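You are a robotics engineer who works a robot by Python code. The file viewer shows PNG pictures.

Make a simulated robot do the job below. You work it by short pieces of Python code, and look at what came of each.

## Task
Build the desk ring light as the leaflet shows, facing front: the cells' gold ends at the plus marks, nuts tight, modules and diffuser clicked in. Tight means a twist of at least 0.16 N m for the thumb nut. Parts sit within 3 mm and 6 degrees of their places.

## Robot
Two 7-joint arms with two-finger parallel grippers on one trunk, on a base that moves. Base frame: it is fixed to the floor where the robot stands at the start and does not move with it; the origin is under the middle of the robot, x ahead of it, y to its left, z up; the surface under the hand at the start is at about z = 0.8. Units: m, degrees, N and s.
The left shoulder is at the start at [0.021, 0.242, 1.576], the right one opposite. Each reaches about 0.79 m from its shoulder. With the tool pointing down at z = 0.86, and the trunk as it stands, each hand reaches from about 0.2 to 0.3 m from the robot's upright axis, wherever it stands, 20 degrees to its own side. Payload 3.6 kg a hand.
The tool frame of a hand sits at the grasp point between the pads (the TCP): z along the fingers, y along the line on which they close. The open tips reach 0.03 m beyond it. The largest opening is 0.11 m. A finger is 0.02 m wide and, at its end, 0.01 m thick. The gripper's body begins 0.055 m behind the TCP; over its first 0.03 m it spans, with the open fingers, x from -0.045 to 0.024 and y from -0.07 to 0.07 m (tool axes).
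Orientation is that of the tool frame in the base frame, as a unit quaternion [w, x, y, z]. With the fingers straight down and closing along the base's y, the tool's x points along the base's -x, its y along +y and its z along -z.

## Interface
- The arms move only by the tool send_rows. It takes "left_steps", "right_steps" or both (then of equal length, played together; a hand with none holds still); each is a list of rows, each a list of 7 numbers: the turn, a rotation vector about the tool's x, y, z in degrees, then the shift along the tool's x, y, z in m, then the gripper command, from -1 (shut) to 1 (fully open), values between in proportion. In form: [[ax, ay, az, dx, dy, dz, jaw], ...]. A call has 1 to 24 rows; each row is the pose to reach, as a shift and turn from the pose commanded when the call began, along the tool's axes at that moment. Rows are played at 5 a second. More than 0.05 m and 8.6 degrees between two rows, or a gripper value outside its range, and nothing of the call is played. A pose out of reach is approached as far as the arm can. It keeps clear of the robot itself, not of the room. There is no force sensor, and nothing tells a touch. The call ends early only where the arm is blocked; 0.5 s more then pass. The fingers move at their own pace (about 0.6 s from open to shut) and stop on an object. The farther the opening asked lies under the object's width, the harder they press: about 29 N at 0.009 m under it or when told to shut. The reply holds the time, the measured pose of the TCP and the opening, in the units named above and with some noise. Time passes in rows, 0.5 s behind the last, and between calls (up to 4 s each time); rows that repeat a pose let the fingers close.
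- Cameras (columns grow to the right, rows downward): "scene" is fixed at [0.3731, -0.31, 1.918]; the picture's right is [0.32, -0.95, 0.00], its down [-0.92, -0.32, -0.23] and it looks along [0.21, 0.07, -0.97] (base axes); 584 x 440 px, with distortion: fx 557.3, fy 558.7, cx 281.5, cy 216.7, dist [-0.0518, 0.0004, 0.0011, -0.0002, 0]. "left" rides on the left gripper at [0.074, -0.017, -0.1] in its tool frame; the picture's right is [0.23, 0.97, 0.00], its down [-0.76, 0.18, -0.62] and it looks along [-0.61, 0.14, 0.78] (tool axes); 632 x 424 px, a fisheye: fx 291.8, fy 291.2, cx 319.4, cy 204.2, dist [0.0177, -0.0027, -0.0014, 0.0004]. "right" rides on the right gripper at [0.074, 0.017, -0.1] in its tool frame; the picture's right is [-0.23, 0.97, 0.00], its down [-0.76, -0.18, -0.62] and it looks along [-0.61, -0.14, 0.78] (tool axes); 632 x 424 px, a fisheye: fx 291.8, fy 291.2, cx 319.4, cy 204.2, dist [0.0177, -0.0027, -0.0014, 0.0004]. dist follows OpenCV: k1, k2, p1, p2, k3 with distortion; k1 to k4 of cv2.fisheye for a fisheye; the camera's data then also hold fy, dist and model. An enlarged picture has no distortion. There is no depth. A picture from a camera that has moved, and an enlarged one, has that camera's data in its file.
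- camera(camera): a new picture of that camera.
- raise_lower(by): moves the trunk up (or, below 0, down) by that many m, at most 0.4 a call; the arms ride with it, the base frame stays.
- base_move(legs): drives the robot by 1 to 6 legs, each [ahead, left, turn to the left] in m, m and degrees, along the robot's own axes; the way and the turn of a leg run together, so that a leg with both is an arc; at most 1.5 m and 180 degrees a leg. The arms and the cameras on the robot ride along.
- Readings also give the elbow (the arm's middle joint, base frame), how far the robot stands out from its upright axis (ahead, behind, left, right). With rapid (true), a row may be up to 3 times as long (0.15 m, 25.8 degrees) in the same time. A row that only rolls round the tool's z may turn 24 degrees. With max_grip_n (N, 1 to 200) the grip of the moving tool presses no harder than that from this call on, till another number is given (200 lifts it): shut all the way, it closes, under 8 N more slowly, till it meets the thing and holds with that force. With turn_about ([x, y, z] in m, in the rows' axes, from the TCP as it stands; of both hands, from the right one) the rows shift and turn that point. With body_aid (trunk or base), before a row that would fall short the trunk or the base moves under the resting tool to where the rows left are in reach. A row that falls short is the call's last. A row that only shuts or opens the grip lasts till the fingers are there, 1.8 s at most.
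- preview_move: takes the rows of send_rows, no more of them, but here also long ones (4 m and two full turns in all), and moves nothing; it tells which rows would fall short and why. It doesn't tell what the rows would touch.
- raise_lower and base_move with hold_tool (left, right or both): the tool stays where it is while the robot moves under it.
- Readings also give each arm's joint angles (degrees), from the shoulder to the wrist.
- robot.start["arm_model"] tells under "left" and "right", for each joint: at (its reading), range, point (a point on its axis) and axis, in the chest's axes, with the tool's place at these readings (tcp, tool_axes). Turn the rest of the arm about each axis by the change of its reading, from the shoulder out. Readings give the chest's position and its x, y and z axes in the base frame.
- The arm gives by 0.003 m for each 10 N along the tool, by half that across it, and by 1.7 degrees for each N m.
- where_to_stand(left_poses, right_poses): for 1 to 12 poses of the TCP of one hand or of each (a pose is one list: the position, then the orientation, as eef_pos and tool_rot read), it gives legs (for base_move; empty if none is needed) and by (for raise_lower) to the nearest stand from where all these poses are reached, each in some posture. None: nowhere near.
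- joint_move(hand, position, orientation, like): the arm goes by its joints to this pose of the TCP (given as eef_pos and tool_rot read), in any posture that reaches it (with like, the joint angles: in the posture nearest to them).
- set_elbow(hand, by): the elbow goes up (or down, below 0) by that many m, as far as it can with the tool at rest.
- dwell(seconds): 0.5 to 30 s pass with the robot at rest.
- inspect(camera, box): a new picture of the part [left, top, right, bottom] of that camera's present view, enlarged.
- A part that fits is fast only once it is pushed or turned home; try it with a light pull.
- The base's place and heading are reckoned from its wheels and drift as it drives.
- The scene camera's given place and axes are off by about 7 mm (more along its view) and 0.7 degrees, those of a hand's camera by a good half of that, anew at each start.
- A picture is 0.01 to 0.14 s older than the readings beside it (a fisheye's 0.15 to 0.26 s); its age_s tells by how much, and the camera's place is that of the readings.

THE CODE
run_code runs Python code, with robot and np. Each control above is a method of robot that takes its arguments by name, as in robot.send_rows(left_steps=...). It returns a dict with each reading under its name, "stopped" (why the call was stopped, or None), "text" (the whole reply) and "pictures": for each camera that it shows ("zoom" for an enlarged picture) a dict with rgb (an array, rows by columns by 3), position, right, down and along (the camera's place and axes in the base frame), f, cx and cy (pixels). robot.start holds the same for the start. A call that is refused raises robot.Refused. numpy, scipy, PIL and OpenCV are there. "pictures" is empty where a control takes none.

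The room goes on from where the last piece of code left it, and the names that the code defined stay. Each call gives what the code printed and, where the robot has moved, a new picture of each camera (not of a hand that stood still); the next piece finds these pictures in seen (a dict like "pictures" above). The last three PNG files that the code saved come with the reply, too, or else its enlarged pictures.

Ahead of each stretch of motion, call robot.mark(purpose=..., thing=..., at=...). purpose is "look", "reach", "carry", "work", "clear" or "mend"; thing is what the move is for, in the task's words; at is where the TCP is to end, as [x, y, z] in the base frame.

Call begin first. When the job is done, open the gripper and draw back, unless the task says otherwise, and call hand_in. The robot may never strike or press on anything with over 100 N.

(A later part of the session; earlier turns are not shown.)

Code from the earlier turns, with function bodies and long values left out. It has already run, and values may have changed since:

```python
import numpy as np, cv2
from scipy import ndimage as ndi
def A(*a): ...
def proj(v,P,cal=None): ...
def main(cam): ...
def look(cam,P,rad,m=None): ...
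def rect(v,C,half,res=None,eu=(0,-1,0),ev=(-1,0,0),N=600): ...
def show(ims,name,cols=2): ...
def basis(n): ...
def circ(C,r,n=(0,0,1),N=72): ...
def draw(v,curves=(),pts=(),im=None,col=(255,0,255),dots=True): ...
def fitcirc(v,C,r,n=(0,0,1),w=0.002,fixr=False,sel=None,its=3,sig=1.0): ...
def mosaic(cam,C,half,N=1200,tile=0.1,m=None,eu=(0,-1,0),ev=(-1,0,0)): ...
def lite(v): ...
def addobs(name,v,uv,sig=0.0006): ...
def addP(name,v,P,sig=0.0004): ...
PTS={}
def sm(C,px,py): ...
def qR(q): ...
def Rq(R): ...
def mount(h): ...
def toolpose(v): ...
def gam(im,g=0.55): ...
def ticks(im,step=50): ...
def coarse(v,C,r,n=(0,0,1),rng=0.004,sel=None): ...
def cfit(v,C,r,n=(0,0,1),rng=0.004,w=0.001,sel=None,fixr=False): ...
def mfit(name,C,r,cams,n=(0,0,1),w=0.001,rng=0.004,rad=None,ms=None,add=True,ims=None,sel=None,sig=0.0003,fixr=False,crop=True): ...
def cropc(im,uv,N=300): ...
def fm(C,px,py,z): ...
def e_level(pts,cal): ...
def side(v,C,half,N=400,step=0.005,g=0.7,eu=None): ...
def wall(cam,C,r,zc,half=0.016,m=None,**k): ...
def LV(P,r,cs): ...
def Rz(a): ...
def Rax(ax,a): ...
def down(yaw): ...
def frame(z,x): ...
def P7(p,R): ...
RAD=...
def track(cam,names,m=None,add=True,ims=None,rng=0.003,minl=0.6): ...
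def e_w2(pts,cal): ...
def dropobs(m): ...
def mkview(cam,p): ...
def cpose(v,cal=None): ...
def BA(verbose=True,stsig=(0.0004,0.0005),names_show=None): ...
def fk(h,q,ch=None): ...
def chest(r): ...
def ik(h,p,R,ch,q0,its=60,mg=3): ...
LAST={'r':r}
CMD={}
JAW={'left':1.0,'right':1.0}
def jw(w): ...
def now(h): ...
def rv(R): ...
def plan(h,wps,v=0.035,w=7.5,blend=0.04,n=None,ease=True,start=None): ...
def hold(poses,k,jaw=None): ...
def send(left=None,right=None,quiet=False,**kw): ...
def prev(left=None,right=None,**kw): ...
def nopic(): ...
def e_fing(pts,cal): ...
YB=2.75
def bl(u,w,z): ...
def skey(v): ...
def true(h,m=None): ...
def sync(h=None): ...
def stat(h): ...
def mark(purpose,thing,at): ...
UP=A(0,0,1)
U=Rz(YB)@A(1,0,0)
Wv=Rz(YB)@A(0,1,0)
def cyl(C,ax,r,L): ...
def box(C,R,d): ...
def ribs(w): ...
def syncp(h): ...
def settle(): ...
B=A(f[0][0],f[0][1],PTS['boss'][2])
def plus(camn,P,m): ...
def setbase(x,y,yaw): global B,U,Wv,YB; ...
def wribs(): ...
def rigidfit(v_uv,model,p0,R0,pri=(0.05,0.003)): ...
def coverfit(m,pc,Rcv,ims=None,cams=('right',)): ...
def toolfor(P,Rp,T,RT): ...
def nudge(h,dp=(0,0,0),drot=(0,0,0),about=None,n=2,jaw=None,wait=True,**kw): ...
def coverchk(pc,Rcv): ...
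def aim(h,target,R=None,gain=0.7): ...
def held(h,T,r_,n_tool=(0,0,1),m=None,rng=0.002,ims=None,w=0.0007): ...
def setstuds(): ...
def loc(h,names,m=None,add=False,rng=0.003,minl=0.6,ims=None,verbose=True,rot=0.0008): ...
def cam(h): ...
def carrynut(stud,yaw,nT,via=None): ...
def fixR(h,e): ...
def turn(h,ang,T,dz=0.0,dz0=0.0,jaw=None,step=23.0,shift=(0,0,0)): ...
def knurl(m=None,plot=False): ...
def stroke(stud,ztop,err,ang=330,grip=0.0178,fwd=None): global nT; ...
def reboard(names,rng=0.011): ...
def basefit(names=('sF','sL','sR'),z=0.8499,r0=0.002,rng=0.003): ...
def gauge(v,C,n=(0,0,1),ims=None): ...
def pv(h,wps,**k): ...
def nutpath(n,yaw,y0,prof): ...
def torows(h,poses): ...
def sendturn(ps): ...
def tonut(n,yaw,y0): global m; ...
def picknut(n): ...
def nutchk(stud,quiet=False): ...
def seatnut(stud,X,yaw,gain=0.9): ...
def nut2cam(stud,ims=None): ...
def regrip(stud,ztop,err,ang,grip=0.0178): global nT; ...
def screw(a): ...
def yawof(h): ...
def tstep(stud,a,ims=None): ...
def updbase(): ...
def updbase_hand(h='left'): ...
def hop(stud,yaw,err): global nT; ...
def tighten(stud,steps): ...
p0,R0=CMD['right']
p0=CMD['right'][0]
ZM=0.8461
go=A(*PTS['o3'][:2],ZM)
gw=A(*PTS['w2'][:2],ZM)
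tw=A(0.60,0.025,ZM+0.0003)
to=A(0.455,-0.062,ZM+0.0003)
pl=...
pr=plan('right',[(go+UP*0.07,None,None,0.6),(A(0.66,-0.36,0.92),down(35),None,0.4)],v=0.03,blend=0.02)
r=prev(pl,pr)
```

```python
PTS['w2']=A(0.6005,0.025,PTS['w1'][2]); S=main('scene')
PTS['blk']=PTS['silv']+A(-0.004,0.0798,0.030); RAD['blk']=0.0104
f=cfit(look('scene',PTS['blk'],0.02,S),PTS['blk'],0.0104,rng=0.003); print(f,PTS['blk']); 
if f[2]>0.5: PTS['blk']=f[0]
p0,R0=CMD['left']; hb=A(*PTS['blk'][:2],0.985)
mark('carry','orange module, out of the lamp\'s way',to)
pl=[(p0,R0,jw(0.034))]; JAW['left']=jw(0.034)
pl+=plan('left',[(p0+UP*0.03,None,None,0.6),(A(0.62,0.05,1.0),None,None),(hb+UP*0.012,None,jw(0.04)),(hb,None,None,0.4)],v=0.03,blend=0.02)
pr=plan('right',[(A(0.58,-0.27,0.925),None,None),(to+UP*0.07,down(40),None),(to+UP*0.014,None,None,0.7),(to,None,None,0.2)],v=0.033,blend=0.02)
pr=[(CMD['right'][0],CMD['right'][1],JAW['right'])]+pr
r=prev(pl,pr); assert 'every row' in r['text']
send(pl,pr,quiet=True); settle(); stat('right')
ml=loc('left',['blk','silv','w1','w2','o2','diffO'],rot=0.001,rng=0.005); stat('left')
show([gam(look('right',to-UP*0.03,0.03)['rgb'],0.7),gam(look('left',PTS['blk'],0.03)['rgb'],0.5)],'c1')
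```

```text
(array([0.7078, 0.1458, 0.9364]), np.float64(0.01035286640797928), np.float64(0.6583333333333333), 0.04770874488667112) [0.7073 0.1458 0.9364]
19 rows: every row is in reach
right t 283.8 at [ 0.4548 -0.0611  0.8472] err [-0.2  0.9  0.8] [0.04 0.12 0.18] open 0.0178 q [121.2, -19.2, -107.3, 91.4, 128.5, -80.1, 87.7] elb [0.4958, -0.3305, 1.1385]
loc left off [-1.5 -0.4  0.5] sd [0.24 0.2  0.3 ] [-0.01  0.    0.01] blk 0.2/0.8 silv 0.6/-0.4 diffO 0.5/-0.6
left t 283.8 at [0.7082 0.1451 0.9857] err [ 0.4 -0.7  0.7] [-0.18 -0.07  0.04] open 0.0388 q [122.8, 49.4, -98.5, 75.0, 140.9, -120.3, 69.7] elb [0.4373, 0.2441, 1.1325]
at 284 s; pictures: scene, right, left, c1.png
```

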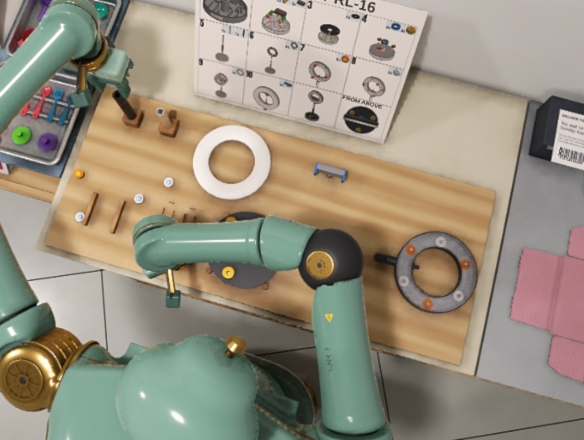

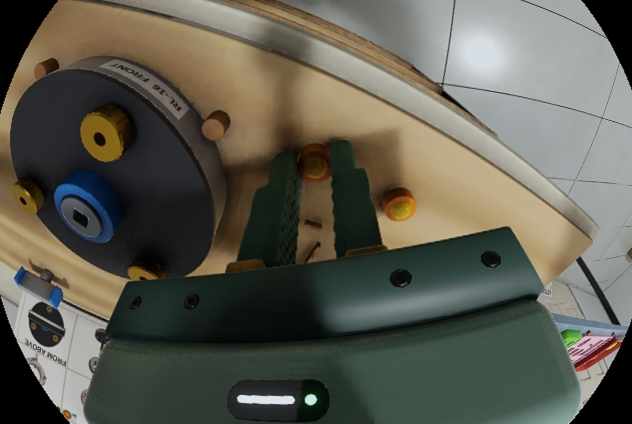

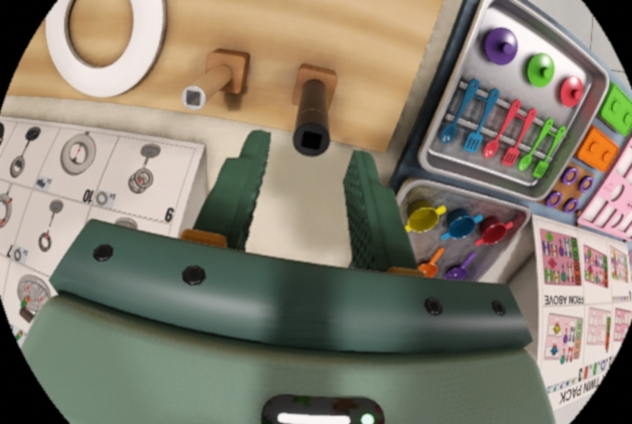

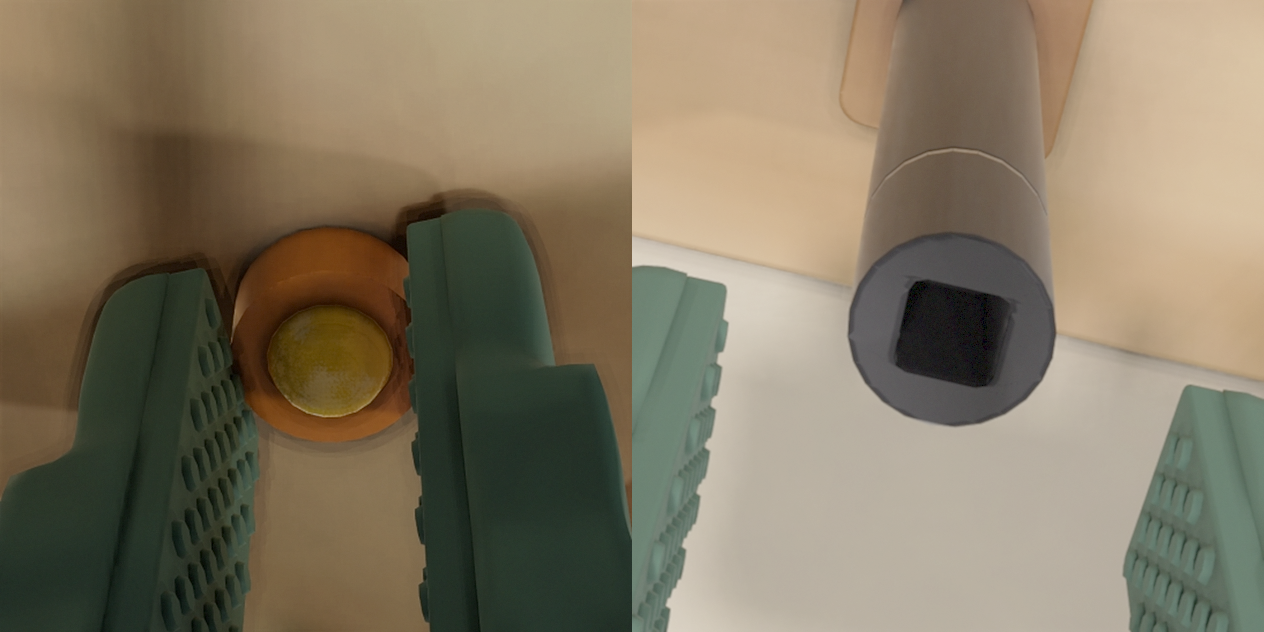

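```python
def square(v,C,half=0.00525,ims=None,n=(0,0,1),yaw0=2.6,g=0.5):
    """centre and yaw of a square socket by its edges"""
    N=300; H=0.009; im=rect(v,C,H,eu=(1,0,0),ev=(0,1,0),N=N); G_=cv2.GaussianBlur(gam(im,g).astype(np.float32),(0,0),1.5); k=N/(2*H)
    gx=cv2.Sobel(G_,cv2.CV_32F,1,0); gy=cv2.Sobel(G_,cv2.CV_32F,0,1); best=(-1,)
    def sc(x):
        s=0
        for a in range(4):
            Q=Rz(x[2]+90*a)[:2,:2]; pts=(np.stack([np.full(15,x[3]),np.linspace(-0.0032,0.0032,15)],1)@Q.T+x[:2])*k+(N-1)/2; nn=Q[:,0]
            s+=np.sqrt(np.linalg.norm([ndi.map_coordinates(gx[...,c]*nn[0]+gy[...,c]*nn[1],pts.T[::-1],order=1) for c in range(3)],axis=0)).mean()
        return s
    from scipy.optimize import minimize
    for dx in (-.0004,0,.0004):
      for dy in (-.0004,0,.0004):
        o=minimize(lambda y:-sc(y*A(1e-3,1e-3,5,1e-3)),A(dx*1e3,dy*1e3,yaw0/5,half*1e3),method='Nelder-Mead',options=dict(xatol=0.005,fatol=0.01,initial_simplex=A(dx*1e3,dy*1e3,yaw0/5,half*1e3)+np.vstack([np.zeros(4),np.eye(4)*0.2])))
        if -o.fun>best[0]: best=(-o.fun,o.x*A(1e-3,1e-3,5,1e-3))
    x=best[1]; Cc=A(C)+A(x[0],x[1],0)
    if ims is not None: ims.append(cropc(draw(v,[np.array([Cc+Rz(x[2]+90*a)@A(x[3],x[3],0) for a in range(5)])],im=gam(v['rgb'],g),dots=False),proj(v,circ(C,0.011))))
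    print('square',Cc,'yaw %.2f half %.2f'%(x[2],x[3]*1000)); return Cc,x[2]
ims=[]
for n in ('blk','silv'):
    v=look('left',PTS[n],0.015,ml); c=cfit(v,PTS[n],RAD[n],rng=0.001)[0]; square(v,c,ims=ims)
PTS['o3']=A(0.455,-0.0615,PTS['o1'][2])
gp=A(*PTS['blk'][:2],0.9314); aim('left',gp,gain=0.7)
mark('reach','black post',gp)
p0,R0=CMD['right']; pr=[(p0,R0,jw(0.034))]; JAW['right']=jw(0.034)
pr+=plan('right',[(p0+UP*0.03,None,None,0.6),(A(0.46,-0.08,0.93),None,None),(A(0.47,-0.37,0.96),down(5),jw(0.06))],v=0.035,blend=0.02)
pl=plan('left',[(gp,down(2.6),None)],v=0.012); pl=hold(pl,1); pl=hold(hold(pl,1,jw(0.011)),1)
r=prev(pl,pr); assert 'every row' in r['text']
send(pl,pr,quiet=True); settle()
ml=loc('left',['silv','w1','w2','o2','diffO'],rot=0.001,rng=0.005); stat('left'); stat('right')
p,R=true('left',ml); a,b=held('left',R.T@(PTS['blk']-p),0.0104,m=ml,ims=ims)
show(ims,'c1',3)
```

```text
square [0.708  0.1459 0.9364] yaw 2.16 half 5.19
square [0.7113 0.066  0.9064] yaw 2.33 half 5.17
14 rows: every row is in reach
loc left off [-0.4 -1.2  0.5] sd [0.3  0.27 0.35] [ 0.01 -0.01  0.03] silv 0.7/-0.6 diffO 1.0/-1.0
left t 287.9 at [0.7082 0.1449 0.9304] err [ 0.4 -0.9 -1. ] [-0.17  0.11 -0.07] open 0.0199 q [115.9, 51.2, -97.3, 77.9, 133.3, -112.7, 66.1] elb [0.4359, 0.2481, 1.1081]
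right t 287.9 at [ 0.4705 -0.3714  0.9589] err [ 0.5 -1.4 -1.1] [ 0.1   0.05 -0.15] open 0.0602 q [146.8, 41.7, -115.2, 136.9, 139.4, -85.4, 104.1] elb [0.4165, -0.6437, 1.2268]
held: in plane [ 0.24 -0.2  -6.  ] r 10.40 inl 0.57 by radius [ 0.27 -0.2  -6.03]
at 288 s; pictures: scene, right, left, c1.png
```

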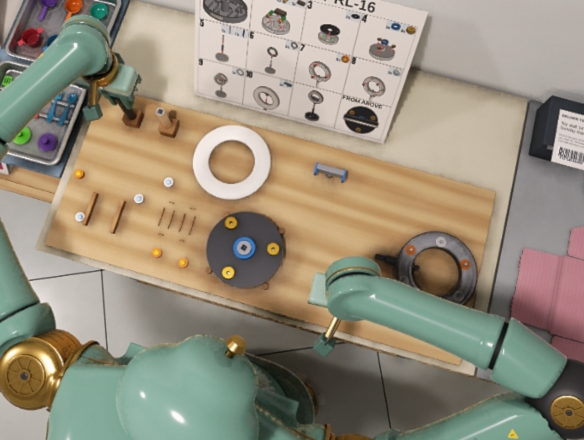

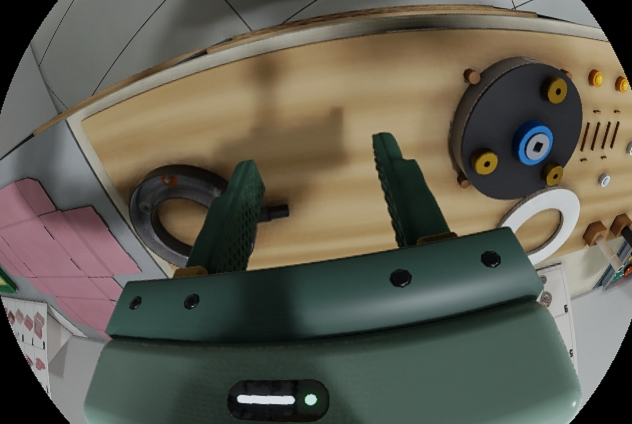

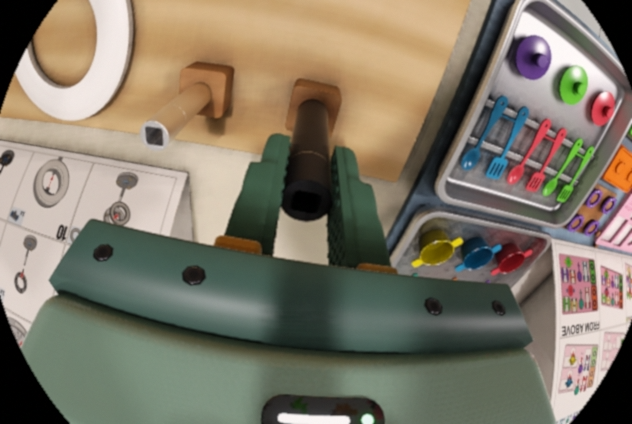

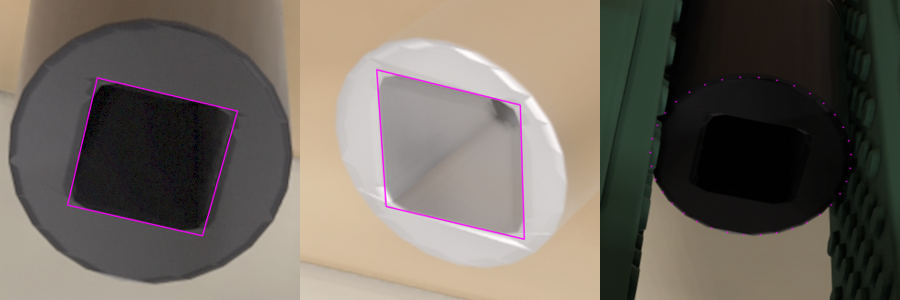

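```python
names=['down','frame','P7','rv','jw','main','cam','look','zbox','proj','ray','onplane','tri','cpose','rect','grid','side','wall','gam','ticks','draw','circ','cyl','box','cropc','show','nopic','cfit','fitcirc','mfit','square','rigidfit','held','loc','true','toolpose','toolfor','plan','hold','torows','send','prev','pv','nudge','aim','syncp','sync','fixR','yawof','stat','settle','mark','bl','setbase','basefit','updbase','updbase_hand','reboard','fk','ik','chest','BA']
from PIL import Image
vs=cam('scene') if False else None
r=robot.camera(camera='scene'); print(r['pictures'].keys())
ims=[r['pictures']['scene']['rgb']]
for c in ['left','right']:
    r=robot.camera(camera=c); ims.append(r['pictures'][c]['rgb'])
Image.fromarray(ims[0]).resize((1168,880)).save('s.png')
Image.fromarray(ims[1]).resize((1264,848)).save('l.png')
Image.fromarray(ims[2]).resize((1264,848)).save('r.png')
import dis
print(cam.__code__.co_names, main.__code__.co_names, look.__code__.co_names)
print(B,YB,U,Wv)
```

```text
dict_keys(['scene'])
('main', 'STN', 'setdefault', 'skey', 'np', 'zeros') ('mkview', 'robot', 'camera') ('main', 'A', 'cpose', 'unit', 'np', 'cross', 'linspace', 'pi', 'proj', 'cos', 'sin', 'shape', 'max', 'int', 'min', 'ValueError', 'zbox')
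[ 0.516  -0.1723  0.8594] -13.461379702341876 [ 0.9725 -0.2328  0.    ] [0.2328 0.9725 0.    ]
at 288 s; pictures: s.png, l.png, r.png
```

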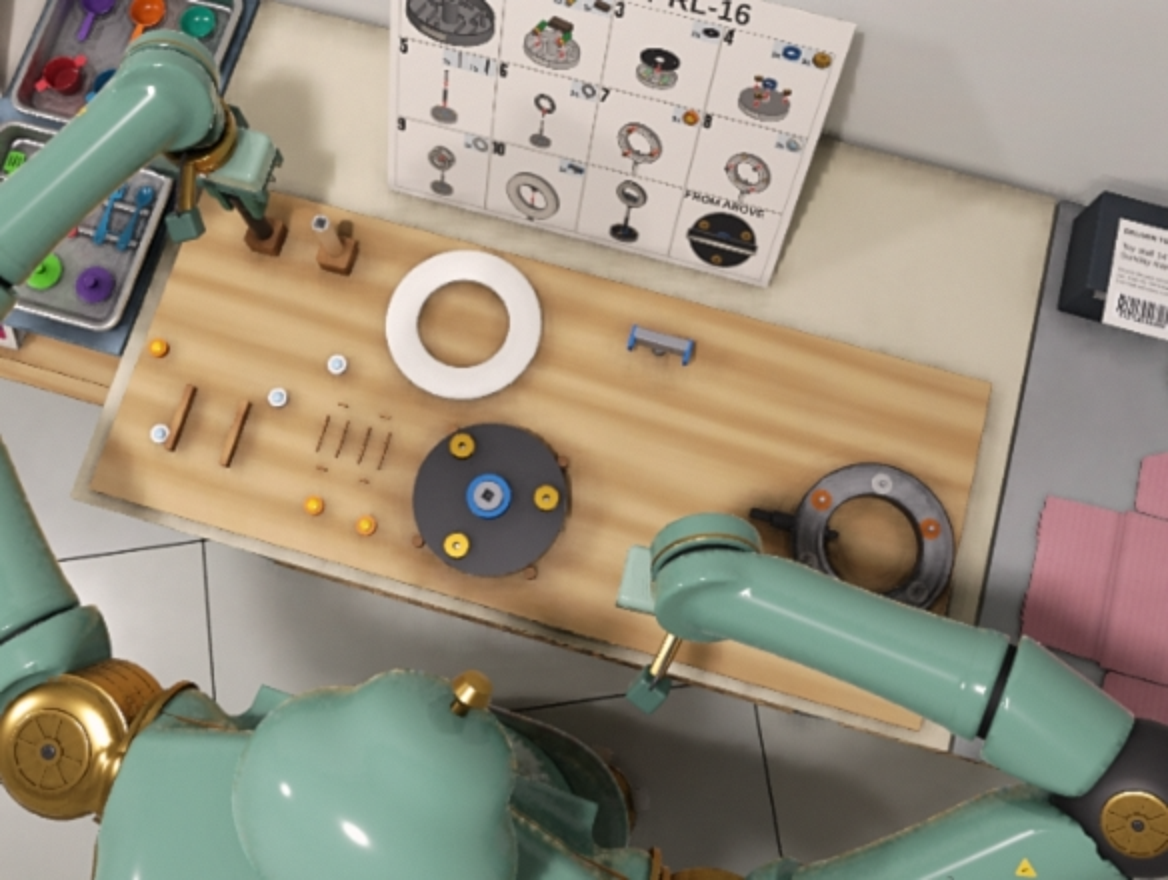

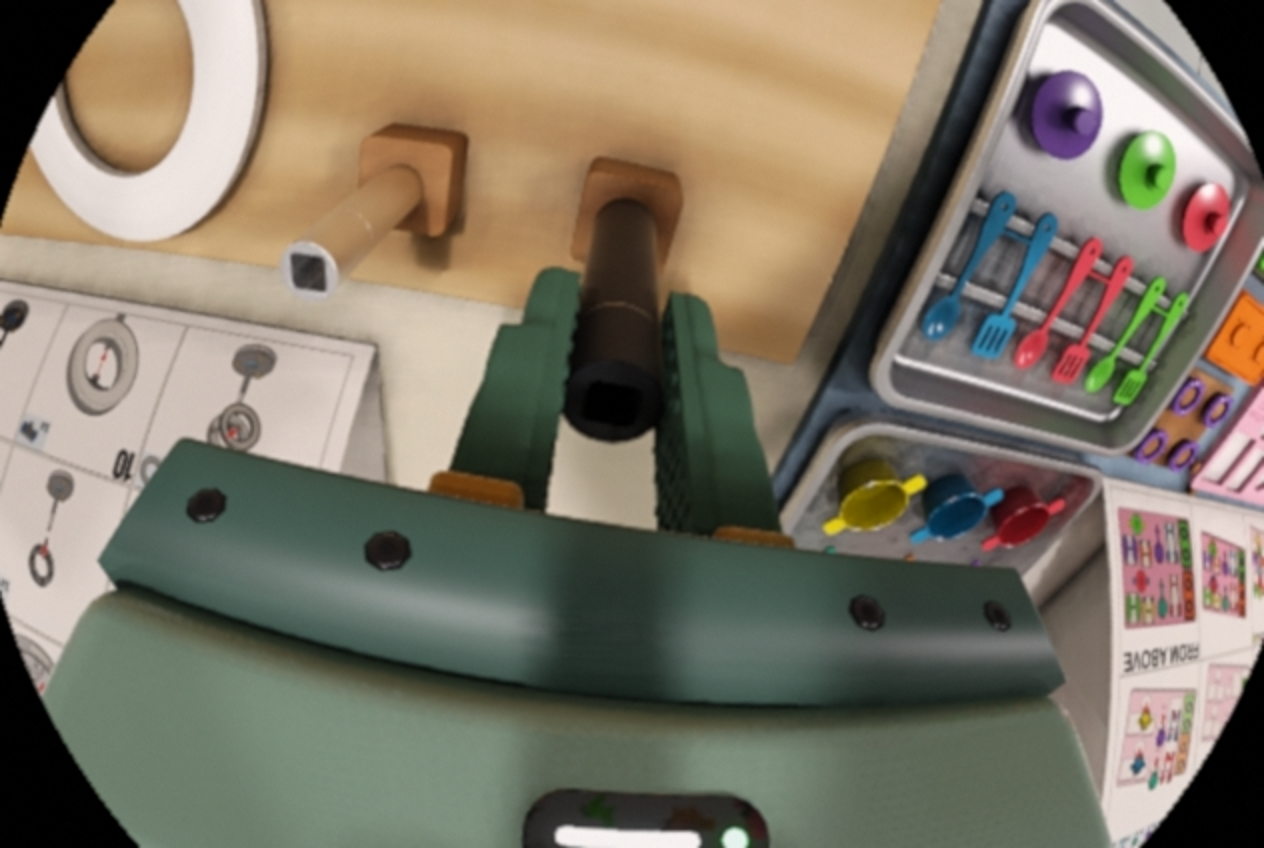

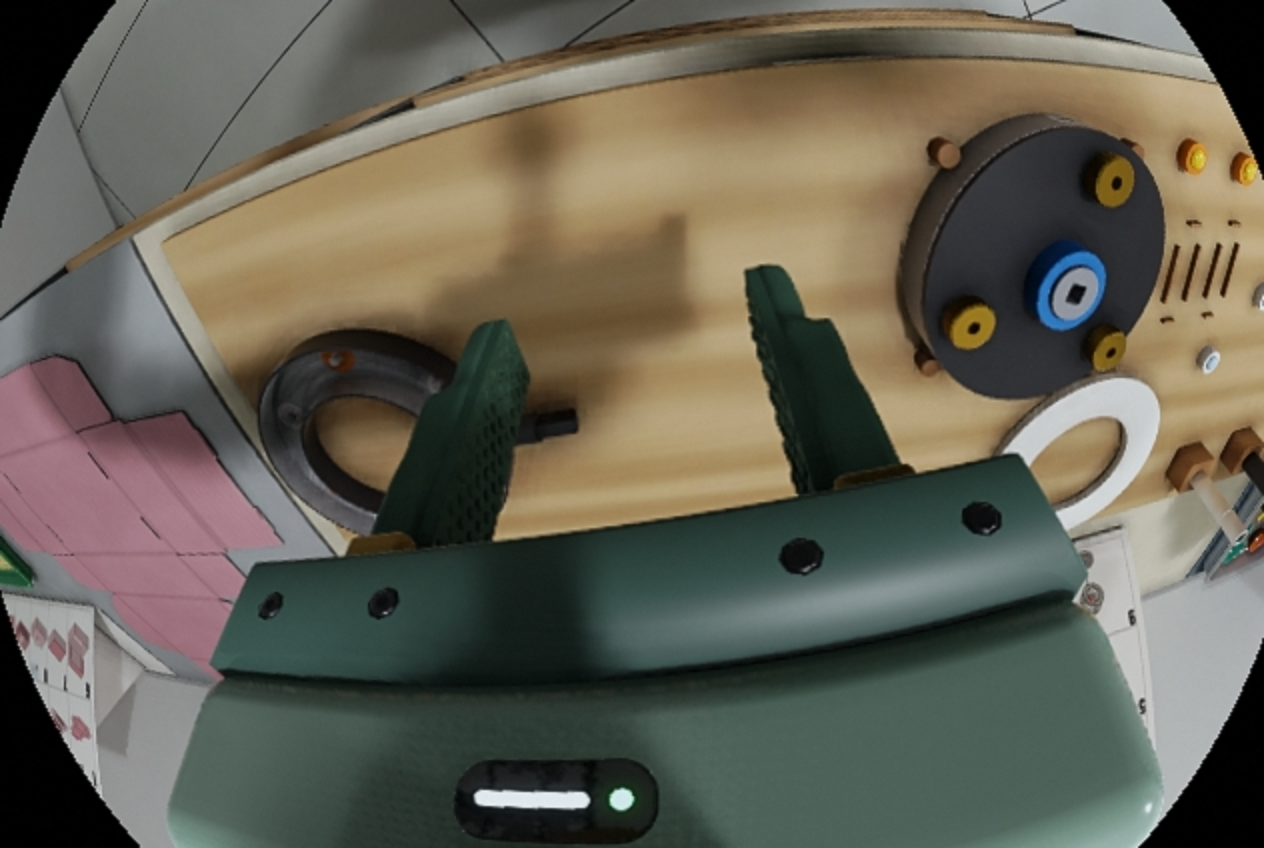

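```python
r=robot.inspect(camera='scene',box=[185,0,435,150]); im=r['pictures']['zoom']['rgb']; print(im.shape)
Image.fromarray(im).resize((im.shape[1]*2,im.shape[0]*2),Image.LANCZOS).save('leaf.png')
p0,R0=CMD['left']
# peg bottom is about 0.114 below TCP
zt=0.8594+0.120-0.006+0.012
ps=plan('left',[(p0+[0,0,0.04],None,None),(A([0.66,0.13,1.0]),down(0),None),(A([0.53,-0.15,1.0]),down(YB+0.4),None),(A([0.516,-0.1723,zt]),down(YB+0.4),None,0.5)])
print(len(ps)); 
for p in ps: print(np.round(p[0],4), round(yawof(p[1]),1) if False else '', p[2])
prev(left=ps)
```

```text
(443, 584, 3)
15
[0.7078 0.1458 0.9429]  -0.8
[0.7022 0.1439 0.9712]  -0.8
[0.6769 0.135  0.9897]  -0.8
[0.6546 0.1157 0.9991]  -0.8
[0.6393 0.0855 1.    ]  -0.8
[0.6248 0.0541 1.    ]  -0.8
[0.6102 0.0228 1.    ]  -0.8
[ 0.5957 -0.0086  1.    ]  -0.8
[ 0.5811 -0.04    1.    ]  -0.8
[ 0.5665 -0.0713  1.    ]  -0.8
[ 0.552  -0.1027  1.    ]  -0.8
[ 0.5377 -0.1334  0.9997]  -0.8
[ 0.5263 -0.1555  0.9955]  -0.8
[ 0.5187 -0.168   0.9882]  -0.8
[ 0.516  -0.1723  0.9854]  -0.8
15 rows: every row is in reach
at 288 s; pictures: scene, leaf.png
```

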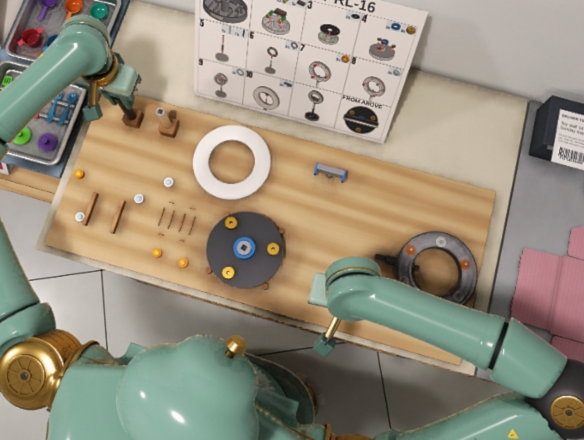

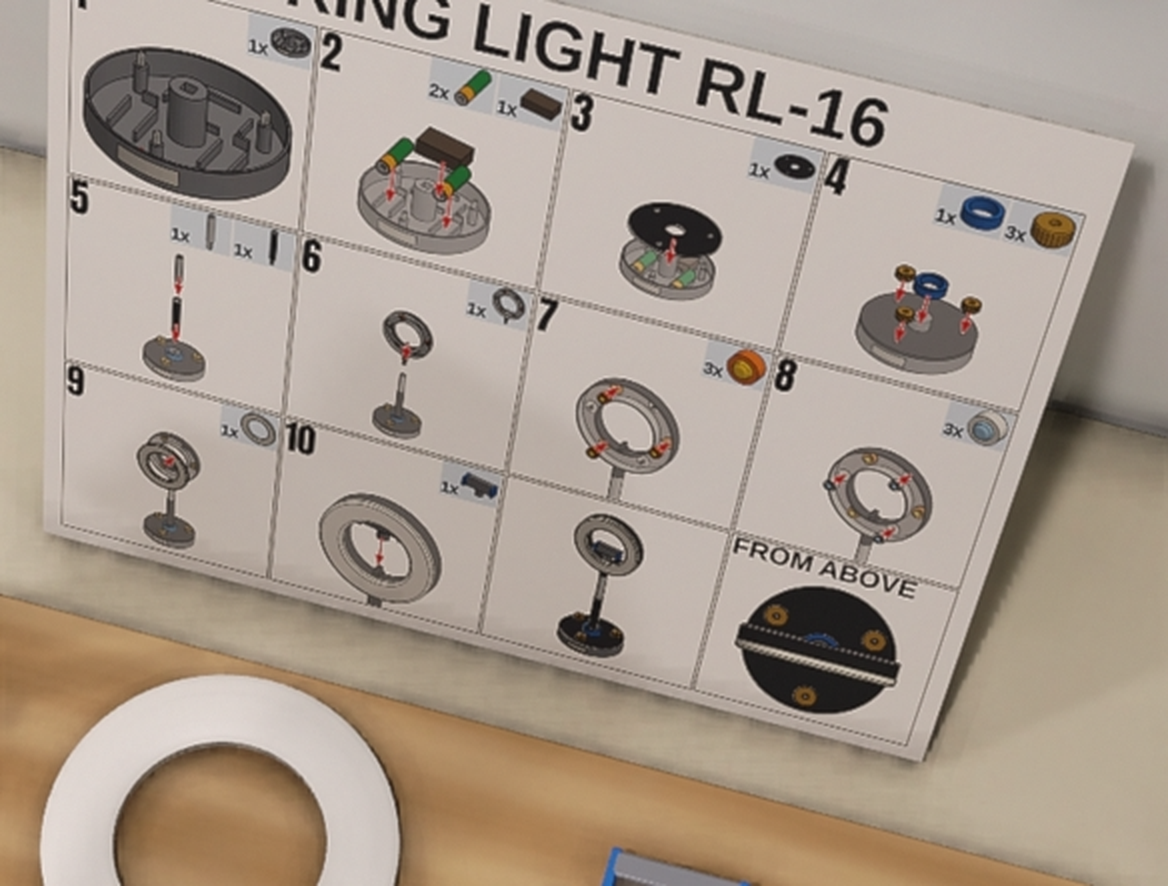

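```python
p0,R0=CMD['left']
ps=plan('left',[(p0+[0,0,0.032],None,None,0.5),(p0+[0,0,0.055],None,None),(A([0.66,0.13,1.0]),down(0),None),(A([0.53,-0.15,1.0]),down(YB+0.4),None),(A([0.516,-0.1723,0.985]),down(YB+0.4),None,0.5)],blend=0.02)
for p in ps[:6]: print(np.round(p[0],4))
mark('carry','black post',[0.516,-0.1723,0.985])
send(ps); settle(); stat('left')
```

```text
[0.7078 0.1458 0.9369]
[0.7078 0.1458 0.9519]
[0.7078 0.1458 0.9732]
[0.6898 0.1398 0.9915]
[0.6623 0.1268 0.9987]
[0.6461 0.1    1.    ]
left t 291.8 at [ 0.5173 -0.1697  0.9825] err [ 1.3  2.6 -2.5] [ 0.27 -0.25  0.13] open 0.0199 q [131.5, 22.4, -97.0, 116.1, 143.7, -99.7, 108.7] elb [0.4894, 0.1179, 1.1985]
left t 292.3 at [ 0.5174 -0.1697  0.9825] err [ 1.4  2.6 -2.5] [ 0.28 -0.25  0.12] open 0.0199 q [131.5, 22.4, -97.0, 116.1, 143.7, -99.7, 108.6] elb [0.4894, 0.1179, 1.1985]
at 292 s; pictures: scene, left
```

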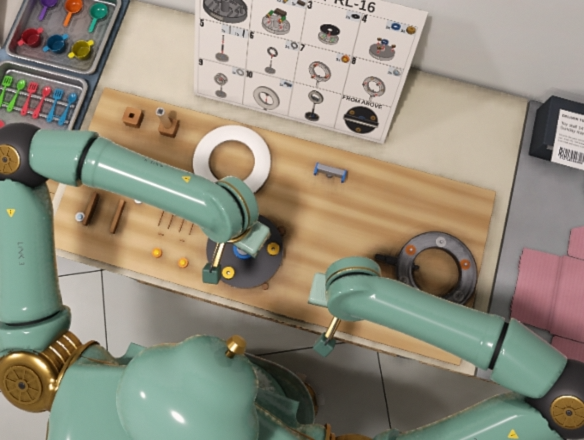

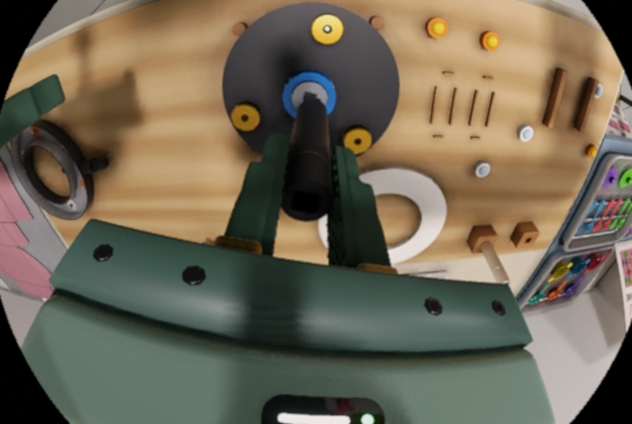

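```python
vl=look('left',B+[0,0,0.012],0.028); vr=look('right',B+[0,0,0.012],0.028)
print(type(vl), vl.keys() if isinstance(vl,dict) else dir(vl))
a=gam(vl['rgb']); b=gam(vr['rgb'])
print(type(a))
show([a,b],'z.png'); nopic()
```

```text
<class 'dict'> dict_keys(['cam', 'pos', 'R', 'f', 'fy', 'cx', 'cy', 'rgb', 'model', 'dist', 'ep'])
<class 'numpy.ndarray'>
at 292 s; pictures: z.png.png, x.png
```

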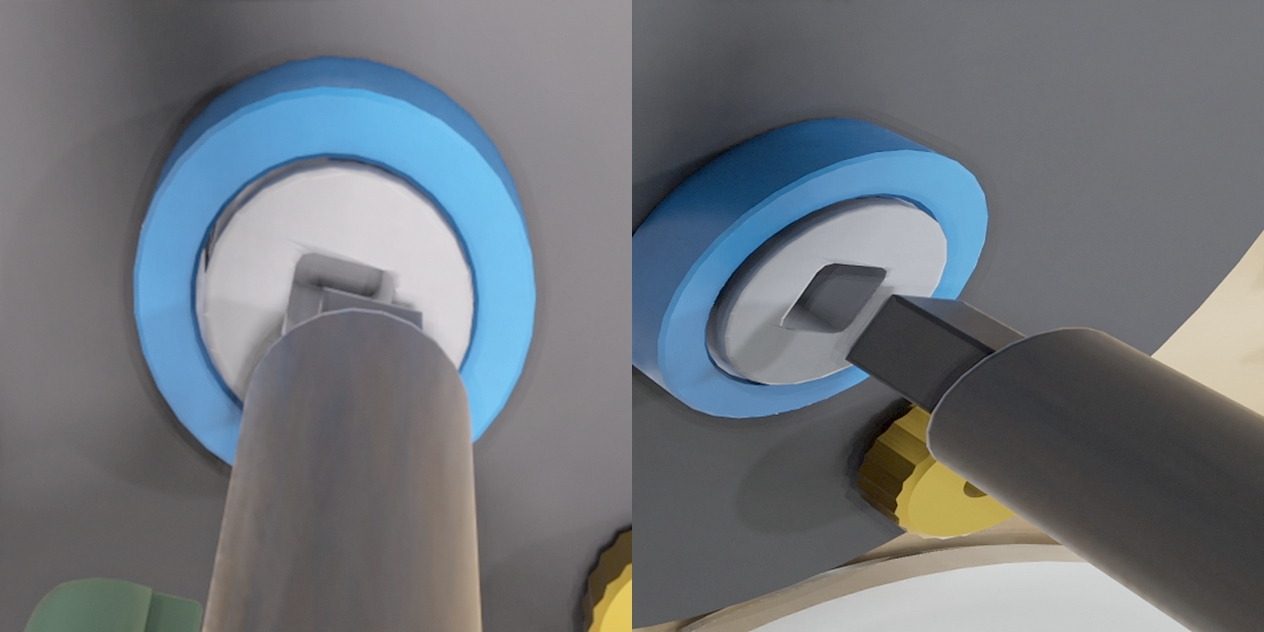

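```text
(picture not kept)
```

```python
vl=look('left',B+[0,0.001,0.004],0.015); vr=look('right',B+[0,0.001,0.006],0.018)
def up2(im,k=1.5): 
    return np.array(Image.fromarray(im).resize((int(im.shape[1]*k),int(im.shape[0]*k)),Image.BICUBIC))
print(vl['rgb'].shape,vr['rgb'].shape)
def sq(C,half,yaw,n=None):
    R=Rz(yaw); return A([C+R@A([sx*half,sy*half,0]) for sx,sy in [(-1,-1),(-1,1),(1,1),(1,-1)]])
S=sq(B,0.0052,YB)
print(np.round([proj(vl,p) for p in S],1)); print(np.round([proj(vr,p) for p in S],1))
show([ticks(gam(vl['rgb'],0.7)),ticks(gam(vr['rgb'],0.5))],'z'); nopic()
```

```text
(632, 632, 3) (632, 632, 3)
[[265.7 232.5]
 [378.8 261. ]
 [352.7 373.4]
 [242.6 346.6]]
[[212.1 242.2]
 [320.3 252.2]
 [242.1 356.8]
 [136.9 347.3]]
at 292 s; pictures: z.png, x.png
```

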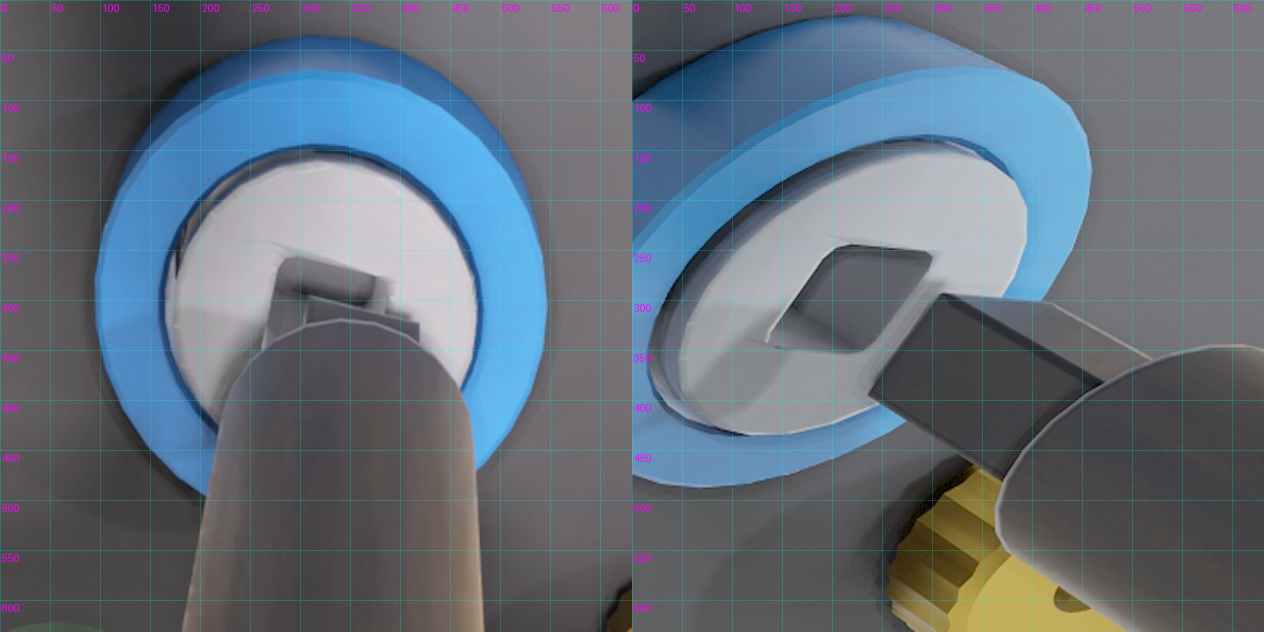

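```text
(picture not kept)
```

```python
import copy
from scipy.optimize import least_squares
def anchor(v,C,r,n=(0,0,1),sel=None,rng=0.003,w=0.0007):
    """copy of the view, with the camera shifted across its view so that a known circle fits"""
    o=cfit(v,A(C),r,n,rng=rng,w=w,sel=sel)
    return o
for v in (vl,vr):
    print(anchor(v,B,0.01395))
    print(cfit(v,PTS['col'],0.02095,rng=0.003,w=0.0007))
print(cpose(vl))
```

```text
(array([ 0.5176, -0.1711,  0.8594]), np.float64(0.013888241300393143), np.float64(0.65), 0.05089362272356316)
(array([ 0.5177, -0.1714,  0.8569]), np.float64(0.02081305626197498), np.float64(0.825), 0.03455696017534363)
(array([ 0.5158, -0.1733,  0.8594]), np.float64(0.013826133335575733), np.float64(0.7166666666666667), 0.043744872298738254)
(array([ 0.5158, -0.1738,  0.8569]), np.float64(0.020786209947948345), np.float64(0.6333333333333333), 0.04405284110045534)
(array([ 0.4457, -0.1659,  1.0785]), array([[-0.0072,  0.7792,  0.6267],
       [ 0.9999,  0.0004,  0.011 ],
       [ 0.0083,  0.6268, -0.7792]]))
at 292 s; pictures: none, as the robot has not moved
```

```python
def voff(v,refs):
    ds=[]
    for C,r,n in refs:
        o=cfit(v,A(C),r,n,rng=0.003,w=0.0007); ds.append(o[0]-A(C))
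    return np.mean(ds,0)
def pegfit(obs,x0,half0=0.005):
    # obs: (view,off,(sx,sy),uv)
    def f(x):
        R=Rz(x[3]); out=[]
        for v,off,(sx,sy),uv in obs:
            out+=list(proj(v,x[:3]+R@A([sx*x[4],sy*x[4],0])+off)-A(uv))
        return A(out)
    s=least_squares(f,list(x0)+[half0],x_scale=[1e-3,1e-3,1e-3,1,1e-3]); return s.x,np.round(s.fun,1)
refs=[(B,0.01395,(0,0,1))]
ol=voff(vl,refs); orr=voff(vr,refs); print(ol*1e3,orr*1e3)
x,res=pegfit([(vl,ol,(-1,-1),(307,295)),(vl,ol,(-1,1),(419,322)),(vr,orr,(-1,-1),(310,293)),(vr,orr,(-1,1),(421,303)),(vr,orr,(1,-1),(235,395))],list(B+[0,0,0.01])+[YB])
print((x[:3]-B)*1e3,x[3],x[4]*1e3,res)
x2,res=pegfit([(vl,ol,(-1,-1),(278,250)),(vl,ol,(-1,1),(392,277)),(vr,orr,(-1,-1),(207,243)),(vr,orr,(-1,1),(308,253)),(vr,orr,(1,-1),(130,343)),(vr,orr,(1,1),(235,354))],list(B)+[YB])
print((x2[:3]-B)*1e3,x2[3],x2[4]*1e3,res)
stat('left')
ims=[]; print(square(vr,B+orr,ims=ims,yaw0=YB)); show(ims,'z'); nopic()
```

```text
[1.586  1.2743 0.    ] [-0.1748 -0.9429  0.    ]
[0.4534 2.5208 9.8523] -12.990013432629212 4.994308439402048 [ 0.1 -0.  -0.  -0.2  1.6  0.  -1.3 -1.  -0.4  1.3]
[-0.3193 -0.1547  0.344 ] -13.757834979598778 5.066432459246891 [ 1.9  0.1 -2.4  1.2 -2.  -1.4  2.3 -1.1  1.3  1.2 -1.3 -0. ]
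left t 292.3 at [ 0.5174 -0.1697  0.9825] err [ 1.4  2.6 -2.5] [ 0.28 -0.25  0.12] open 0.0199 q [131.5, 22.4, -97.0, 116.1, 143.7, -99.7, 108.6] elb [0.4894, 0.1179, 1.1985]
square [ 0.5158 -0.1733  0.8594] yaw -13.28 half 5.14
(array([ 0.5158, -0.1733,  0.8594]), np.float64(-13.283882293851178))
at 292 s; pictures: z.png, x.png
```

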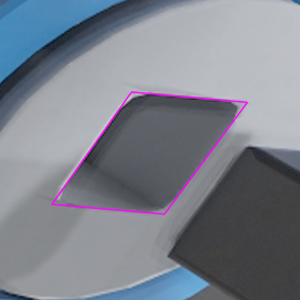

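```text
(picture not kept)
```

```python
mark('carry','black post',[0.5169,-0.1722,0.976])
nudge('left',(-0.0005,-0.0022,-0.0065),(0,0,-0.35))
def pegview(Cs,dz=0.003,rl=0.012,rr=0.014,yaw=None,lc='left',oc='right',gl=0.7,gr=0.5):
    global vl,vr
    yaw=YB if yaw is None else yaw
    vl=look(lc,Cs+[0,0,dz/2],rl); vr=look(oc,Cs+[0,0,dz/2],rr)
    show([ticks(gam(vl['rgb'],gl)),ticks(gam(vr['rgb'],gr))],'z'); nopic()
settle(); pegview(B)
```

```text
at 294 s; pictures: scene, left, z.png, x.png
```

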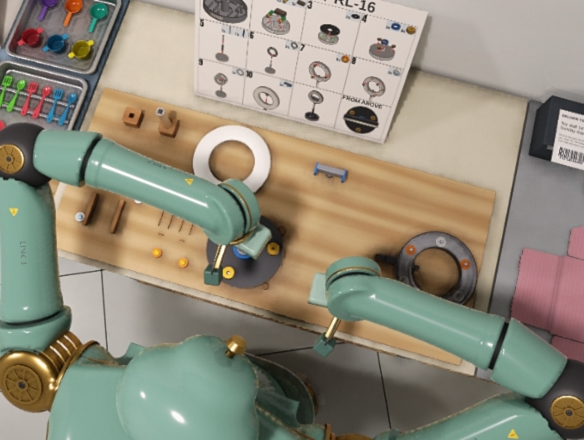

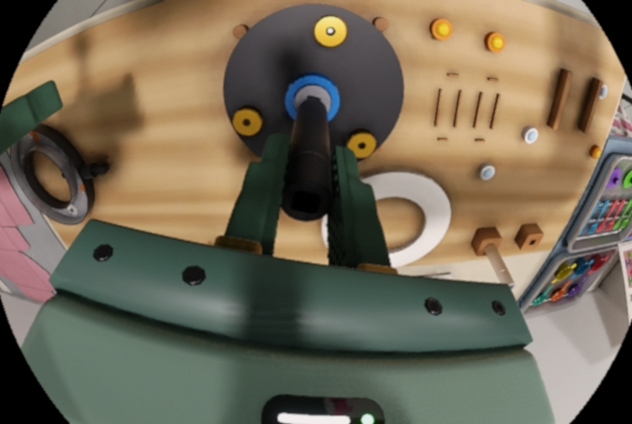

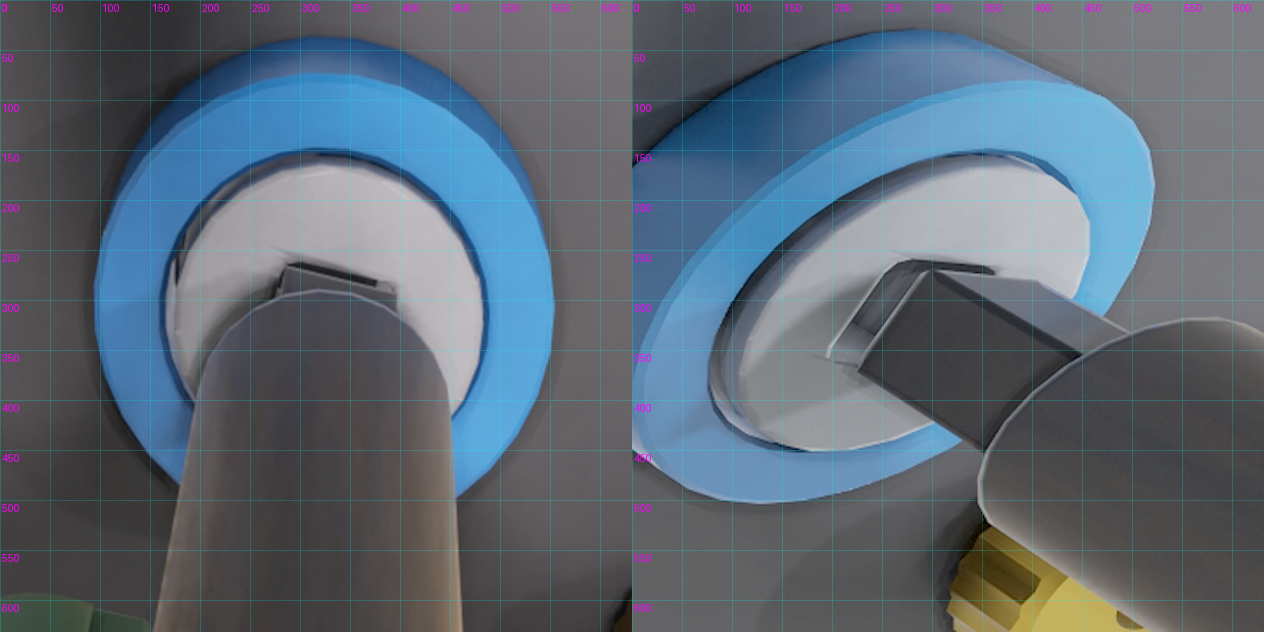

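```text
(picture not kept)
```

```python
from PIL import ImageDraw
def zc(im,c,h=80,k=4,step=20,g=None):
    """crop round c, enlarged k times, with pixel ticks at the border"""
    x0,y0=int(c[0]-h),int(c[1]-h)
    I=Image.fromarray(im if g is None else gam(im,g)).crop((x0,y0,x0+2*h,y0+2*h)).resize((2*h*k,2*h*k),Image.BICUBIC)
    d=ImageDraw.Draw(I)
    for x in range((x0//step+1)*step,x0+2*h,step):
        for y in range((y0//step+1)*step,y0+2*h,step):
            X,Y=(x-x0+.5)*k,(y-y0+.5)*k; d.line([X-3,Y,X+3,Y],fill=(0,255,255)); d.line([X,Y-3,X,Y+3],fill=(0,255,255))
        d.text(((x-x0+.5)*k+2,2),str(x),fill=(255,0,255))
    for y in range((y0//step+1)*step,y0+2*h,step): d.text((2,(y-y0+.5)*k+2),str(y),fill=(255,0,255))
    return np.array(I)
ol=voff(vl,refs); orr=voff(vr,refs); print(ol*1e3,orr*1e3)
x,res=pegfit([(vl,ol,(-1,-1),(286,267)),(vl,ol,(-1,1),(397,291)),(vr,orr,(-1,-1),(297,270)),(vr,orr,(-1,1),(405,281)),(vr,orr,(1,-1),(225,371))],list(B+[0,0,0.003])+[YB])
print((x[:3]-B)*1e3,x[3],x[4]*1e3,res); stat('left')
def sqc(C,half,yaw):
    S=sq(C,half,yaw); return np.vstack([np.linspace(S[i],S[(i+1)%4],12) for i in range(4)])
def over(v,off,curves,g=0.7):
    im=gam(v['rgb'],g).copy()
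    return im,[A([proj(v,p+off) for p in c]) for c in curves]
def zo(v,off,curves,c,h=100,k=4,g=0.7,cols=((255,0,255),(0,255,0),(255,255,0))):
    im=zc(v['rgb'],c,h,k,g=g); I=Image.fromarray(im); d=ImageDraw.Draw(I); x0,y0=int(c[0]-h),int(c[1]-h)
    for i,cv in enumerate(curves):
        for p in cv:
            u=proj(v,p+off); X,Y=(u[0]-x0+.5)*k,(u[1]-y0+.5)*k; d.ellipse([X-1,Y-1,X+1,Y+1],fill=cols[i%len(cols)])
    return np.array(I)
cv=[sqc(B,0.0052,YB),sqc(x[:3],0.005,x[3])]
show([zo(vl,ol,cv,(335,300),90),zo(vr,orr,cv,(300,320),120,3,0.5)],'z'); nopic()
```

```text
[1.0175 1.0868 0.    ] [-0.2567 -0.9749  0.    ]
[-0.6026  0.2116  3.624 ] -13.054278331814212 4.953092852607573 [ 0.2 -0.6 -0.3  0.9  1.1  0.2 -1.1 -1.8 -0.1  1.3]
left t 293.9 at [ 0.5156 -0.1722  0.9774] err [ 0.1  2.3 -1.1] [ 0.25 -0.18 -0.06] open 0.0199 q [130.8, 21.9, -97.1, 116.4, 142.6, -99.1, 108.6] elb [0.4955, 0.1155, 1.1931]
at 294 s; pictures: z.png, x.png
```

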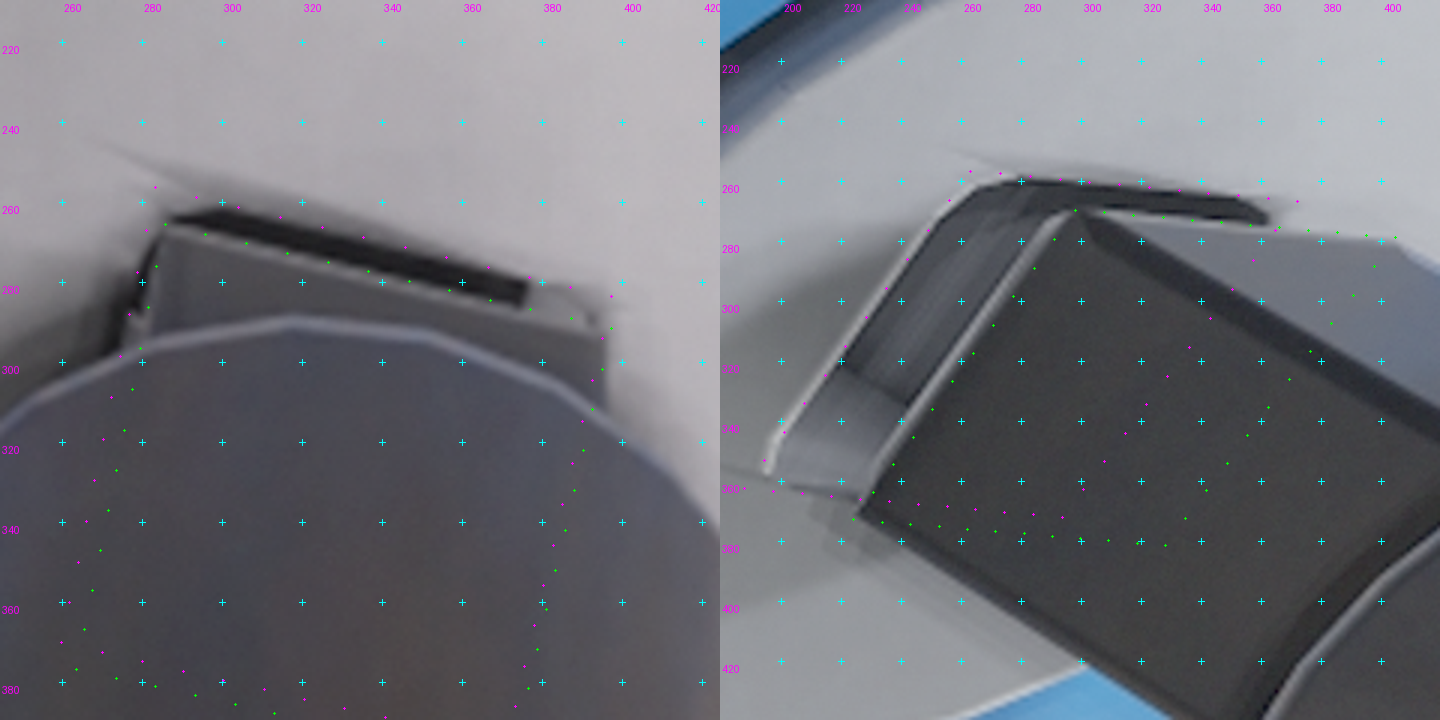

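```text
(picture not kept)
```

```python
mark('carry','black post',[0.516,-0.1723,0.971])
p0,R0=CMD['left']
ps=[(p0+[0.0006,-0.0002,-0.0015],R0,JAW['left']),(p0+[0.0006,-0.0002,-0.003],R0,JAW['left']),(p0+[0.0006,-0.0002,-0.006],R0,JAW['left'])]
send(ps); settle(); pegview(B,0)
```

```text
left t 295.0 at [ 0.5168 -0.173   0.9709] err [ 0.7  1.7 -1.6] [0.24 0.11 0.  ] open 0.0199 q [129.9, 21.7, -97.5, 116.2, 141.7, -98.7, 108.4] elb [0.4963, 0.114, 1.1901]
at 295 s; pictures: scene, left, z.png, x.png
```

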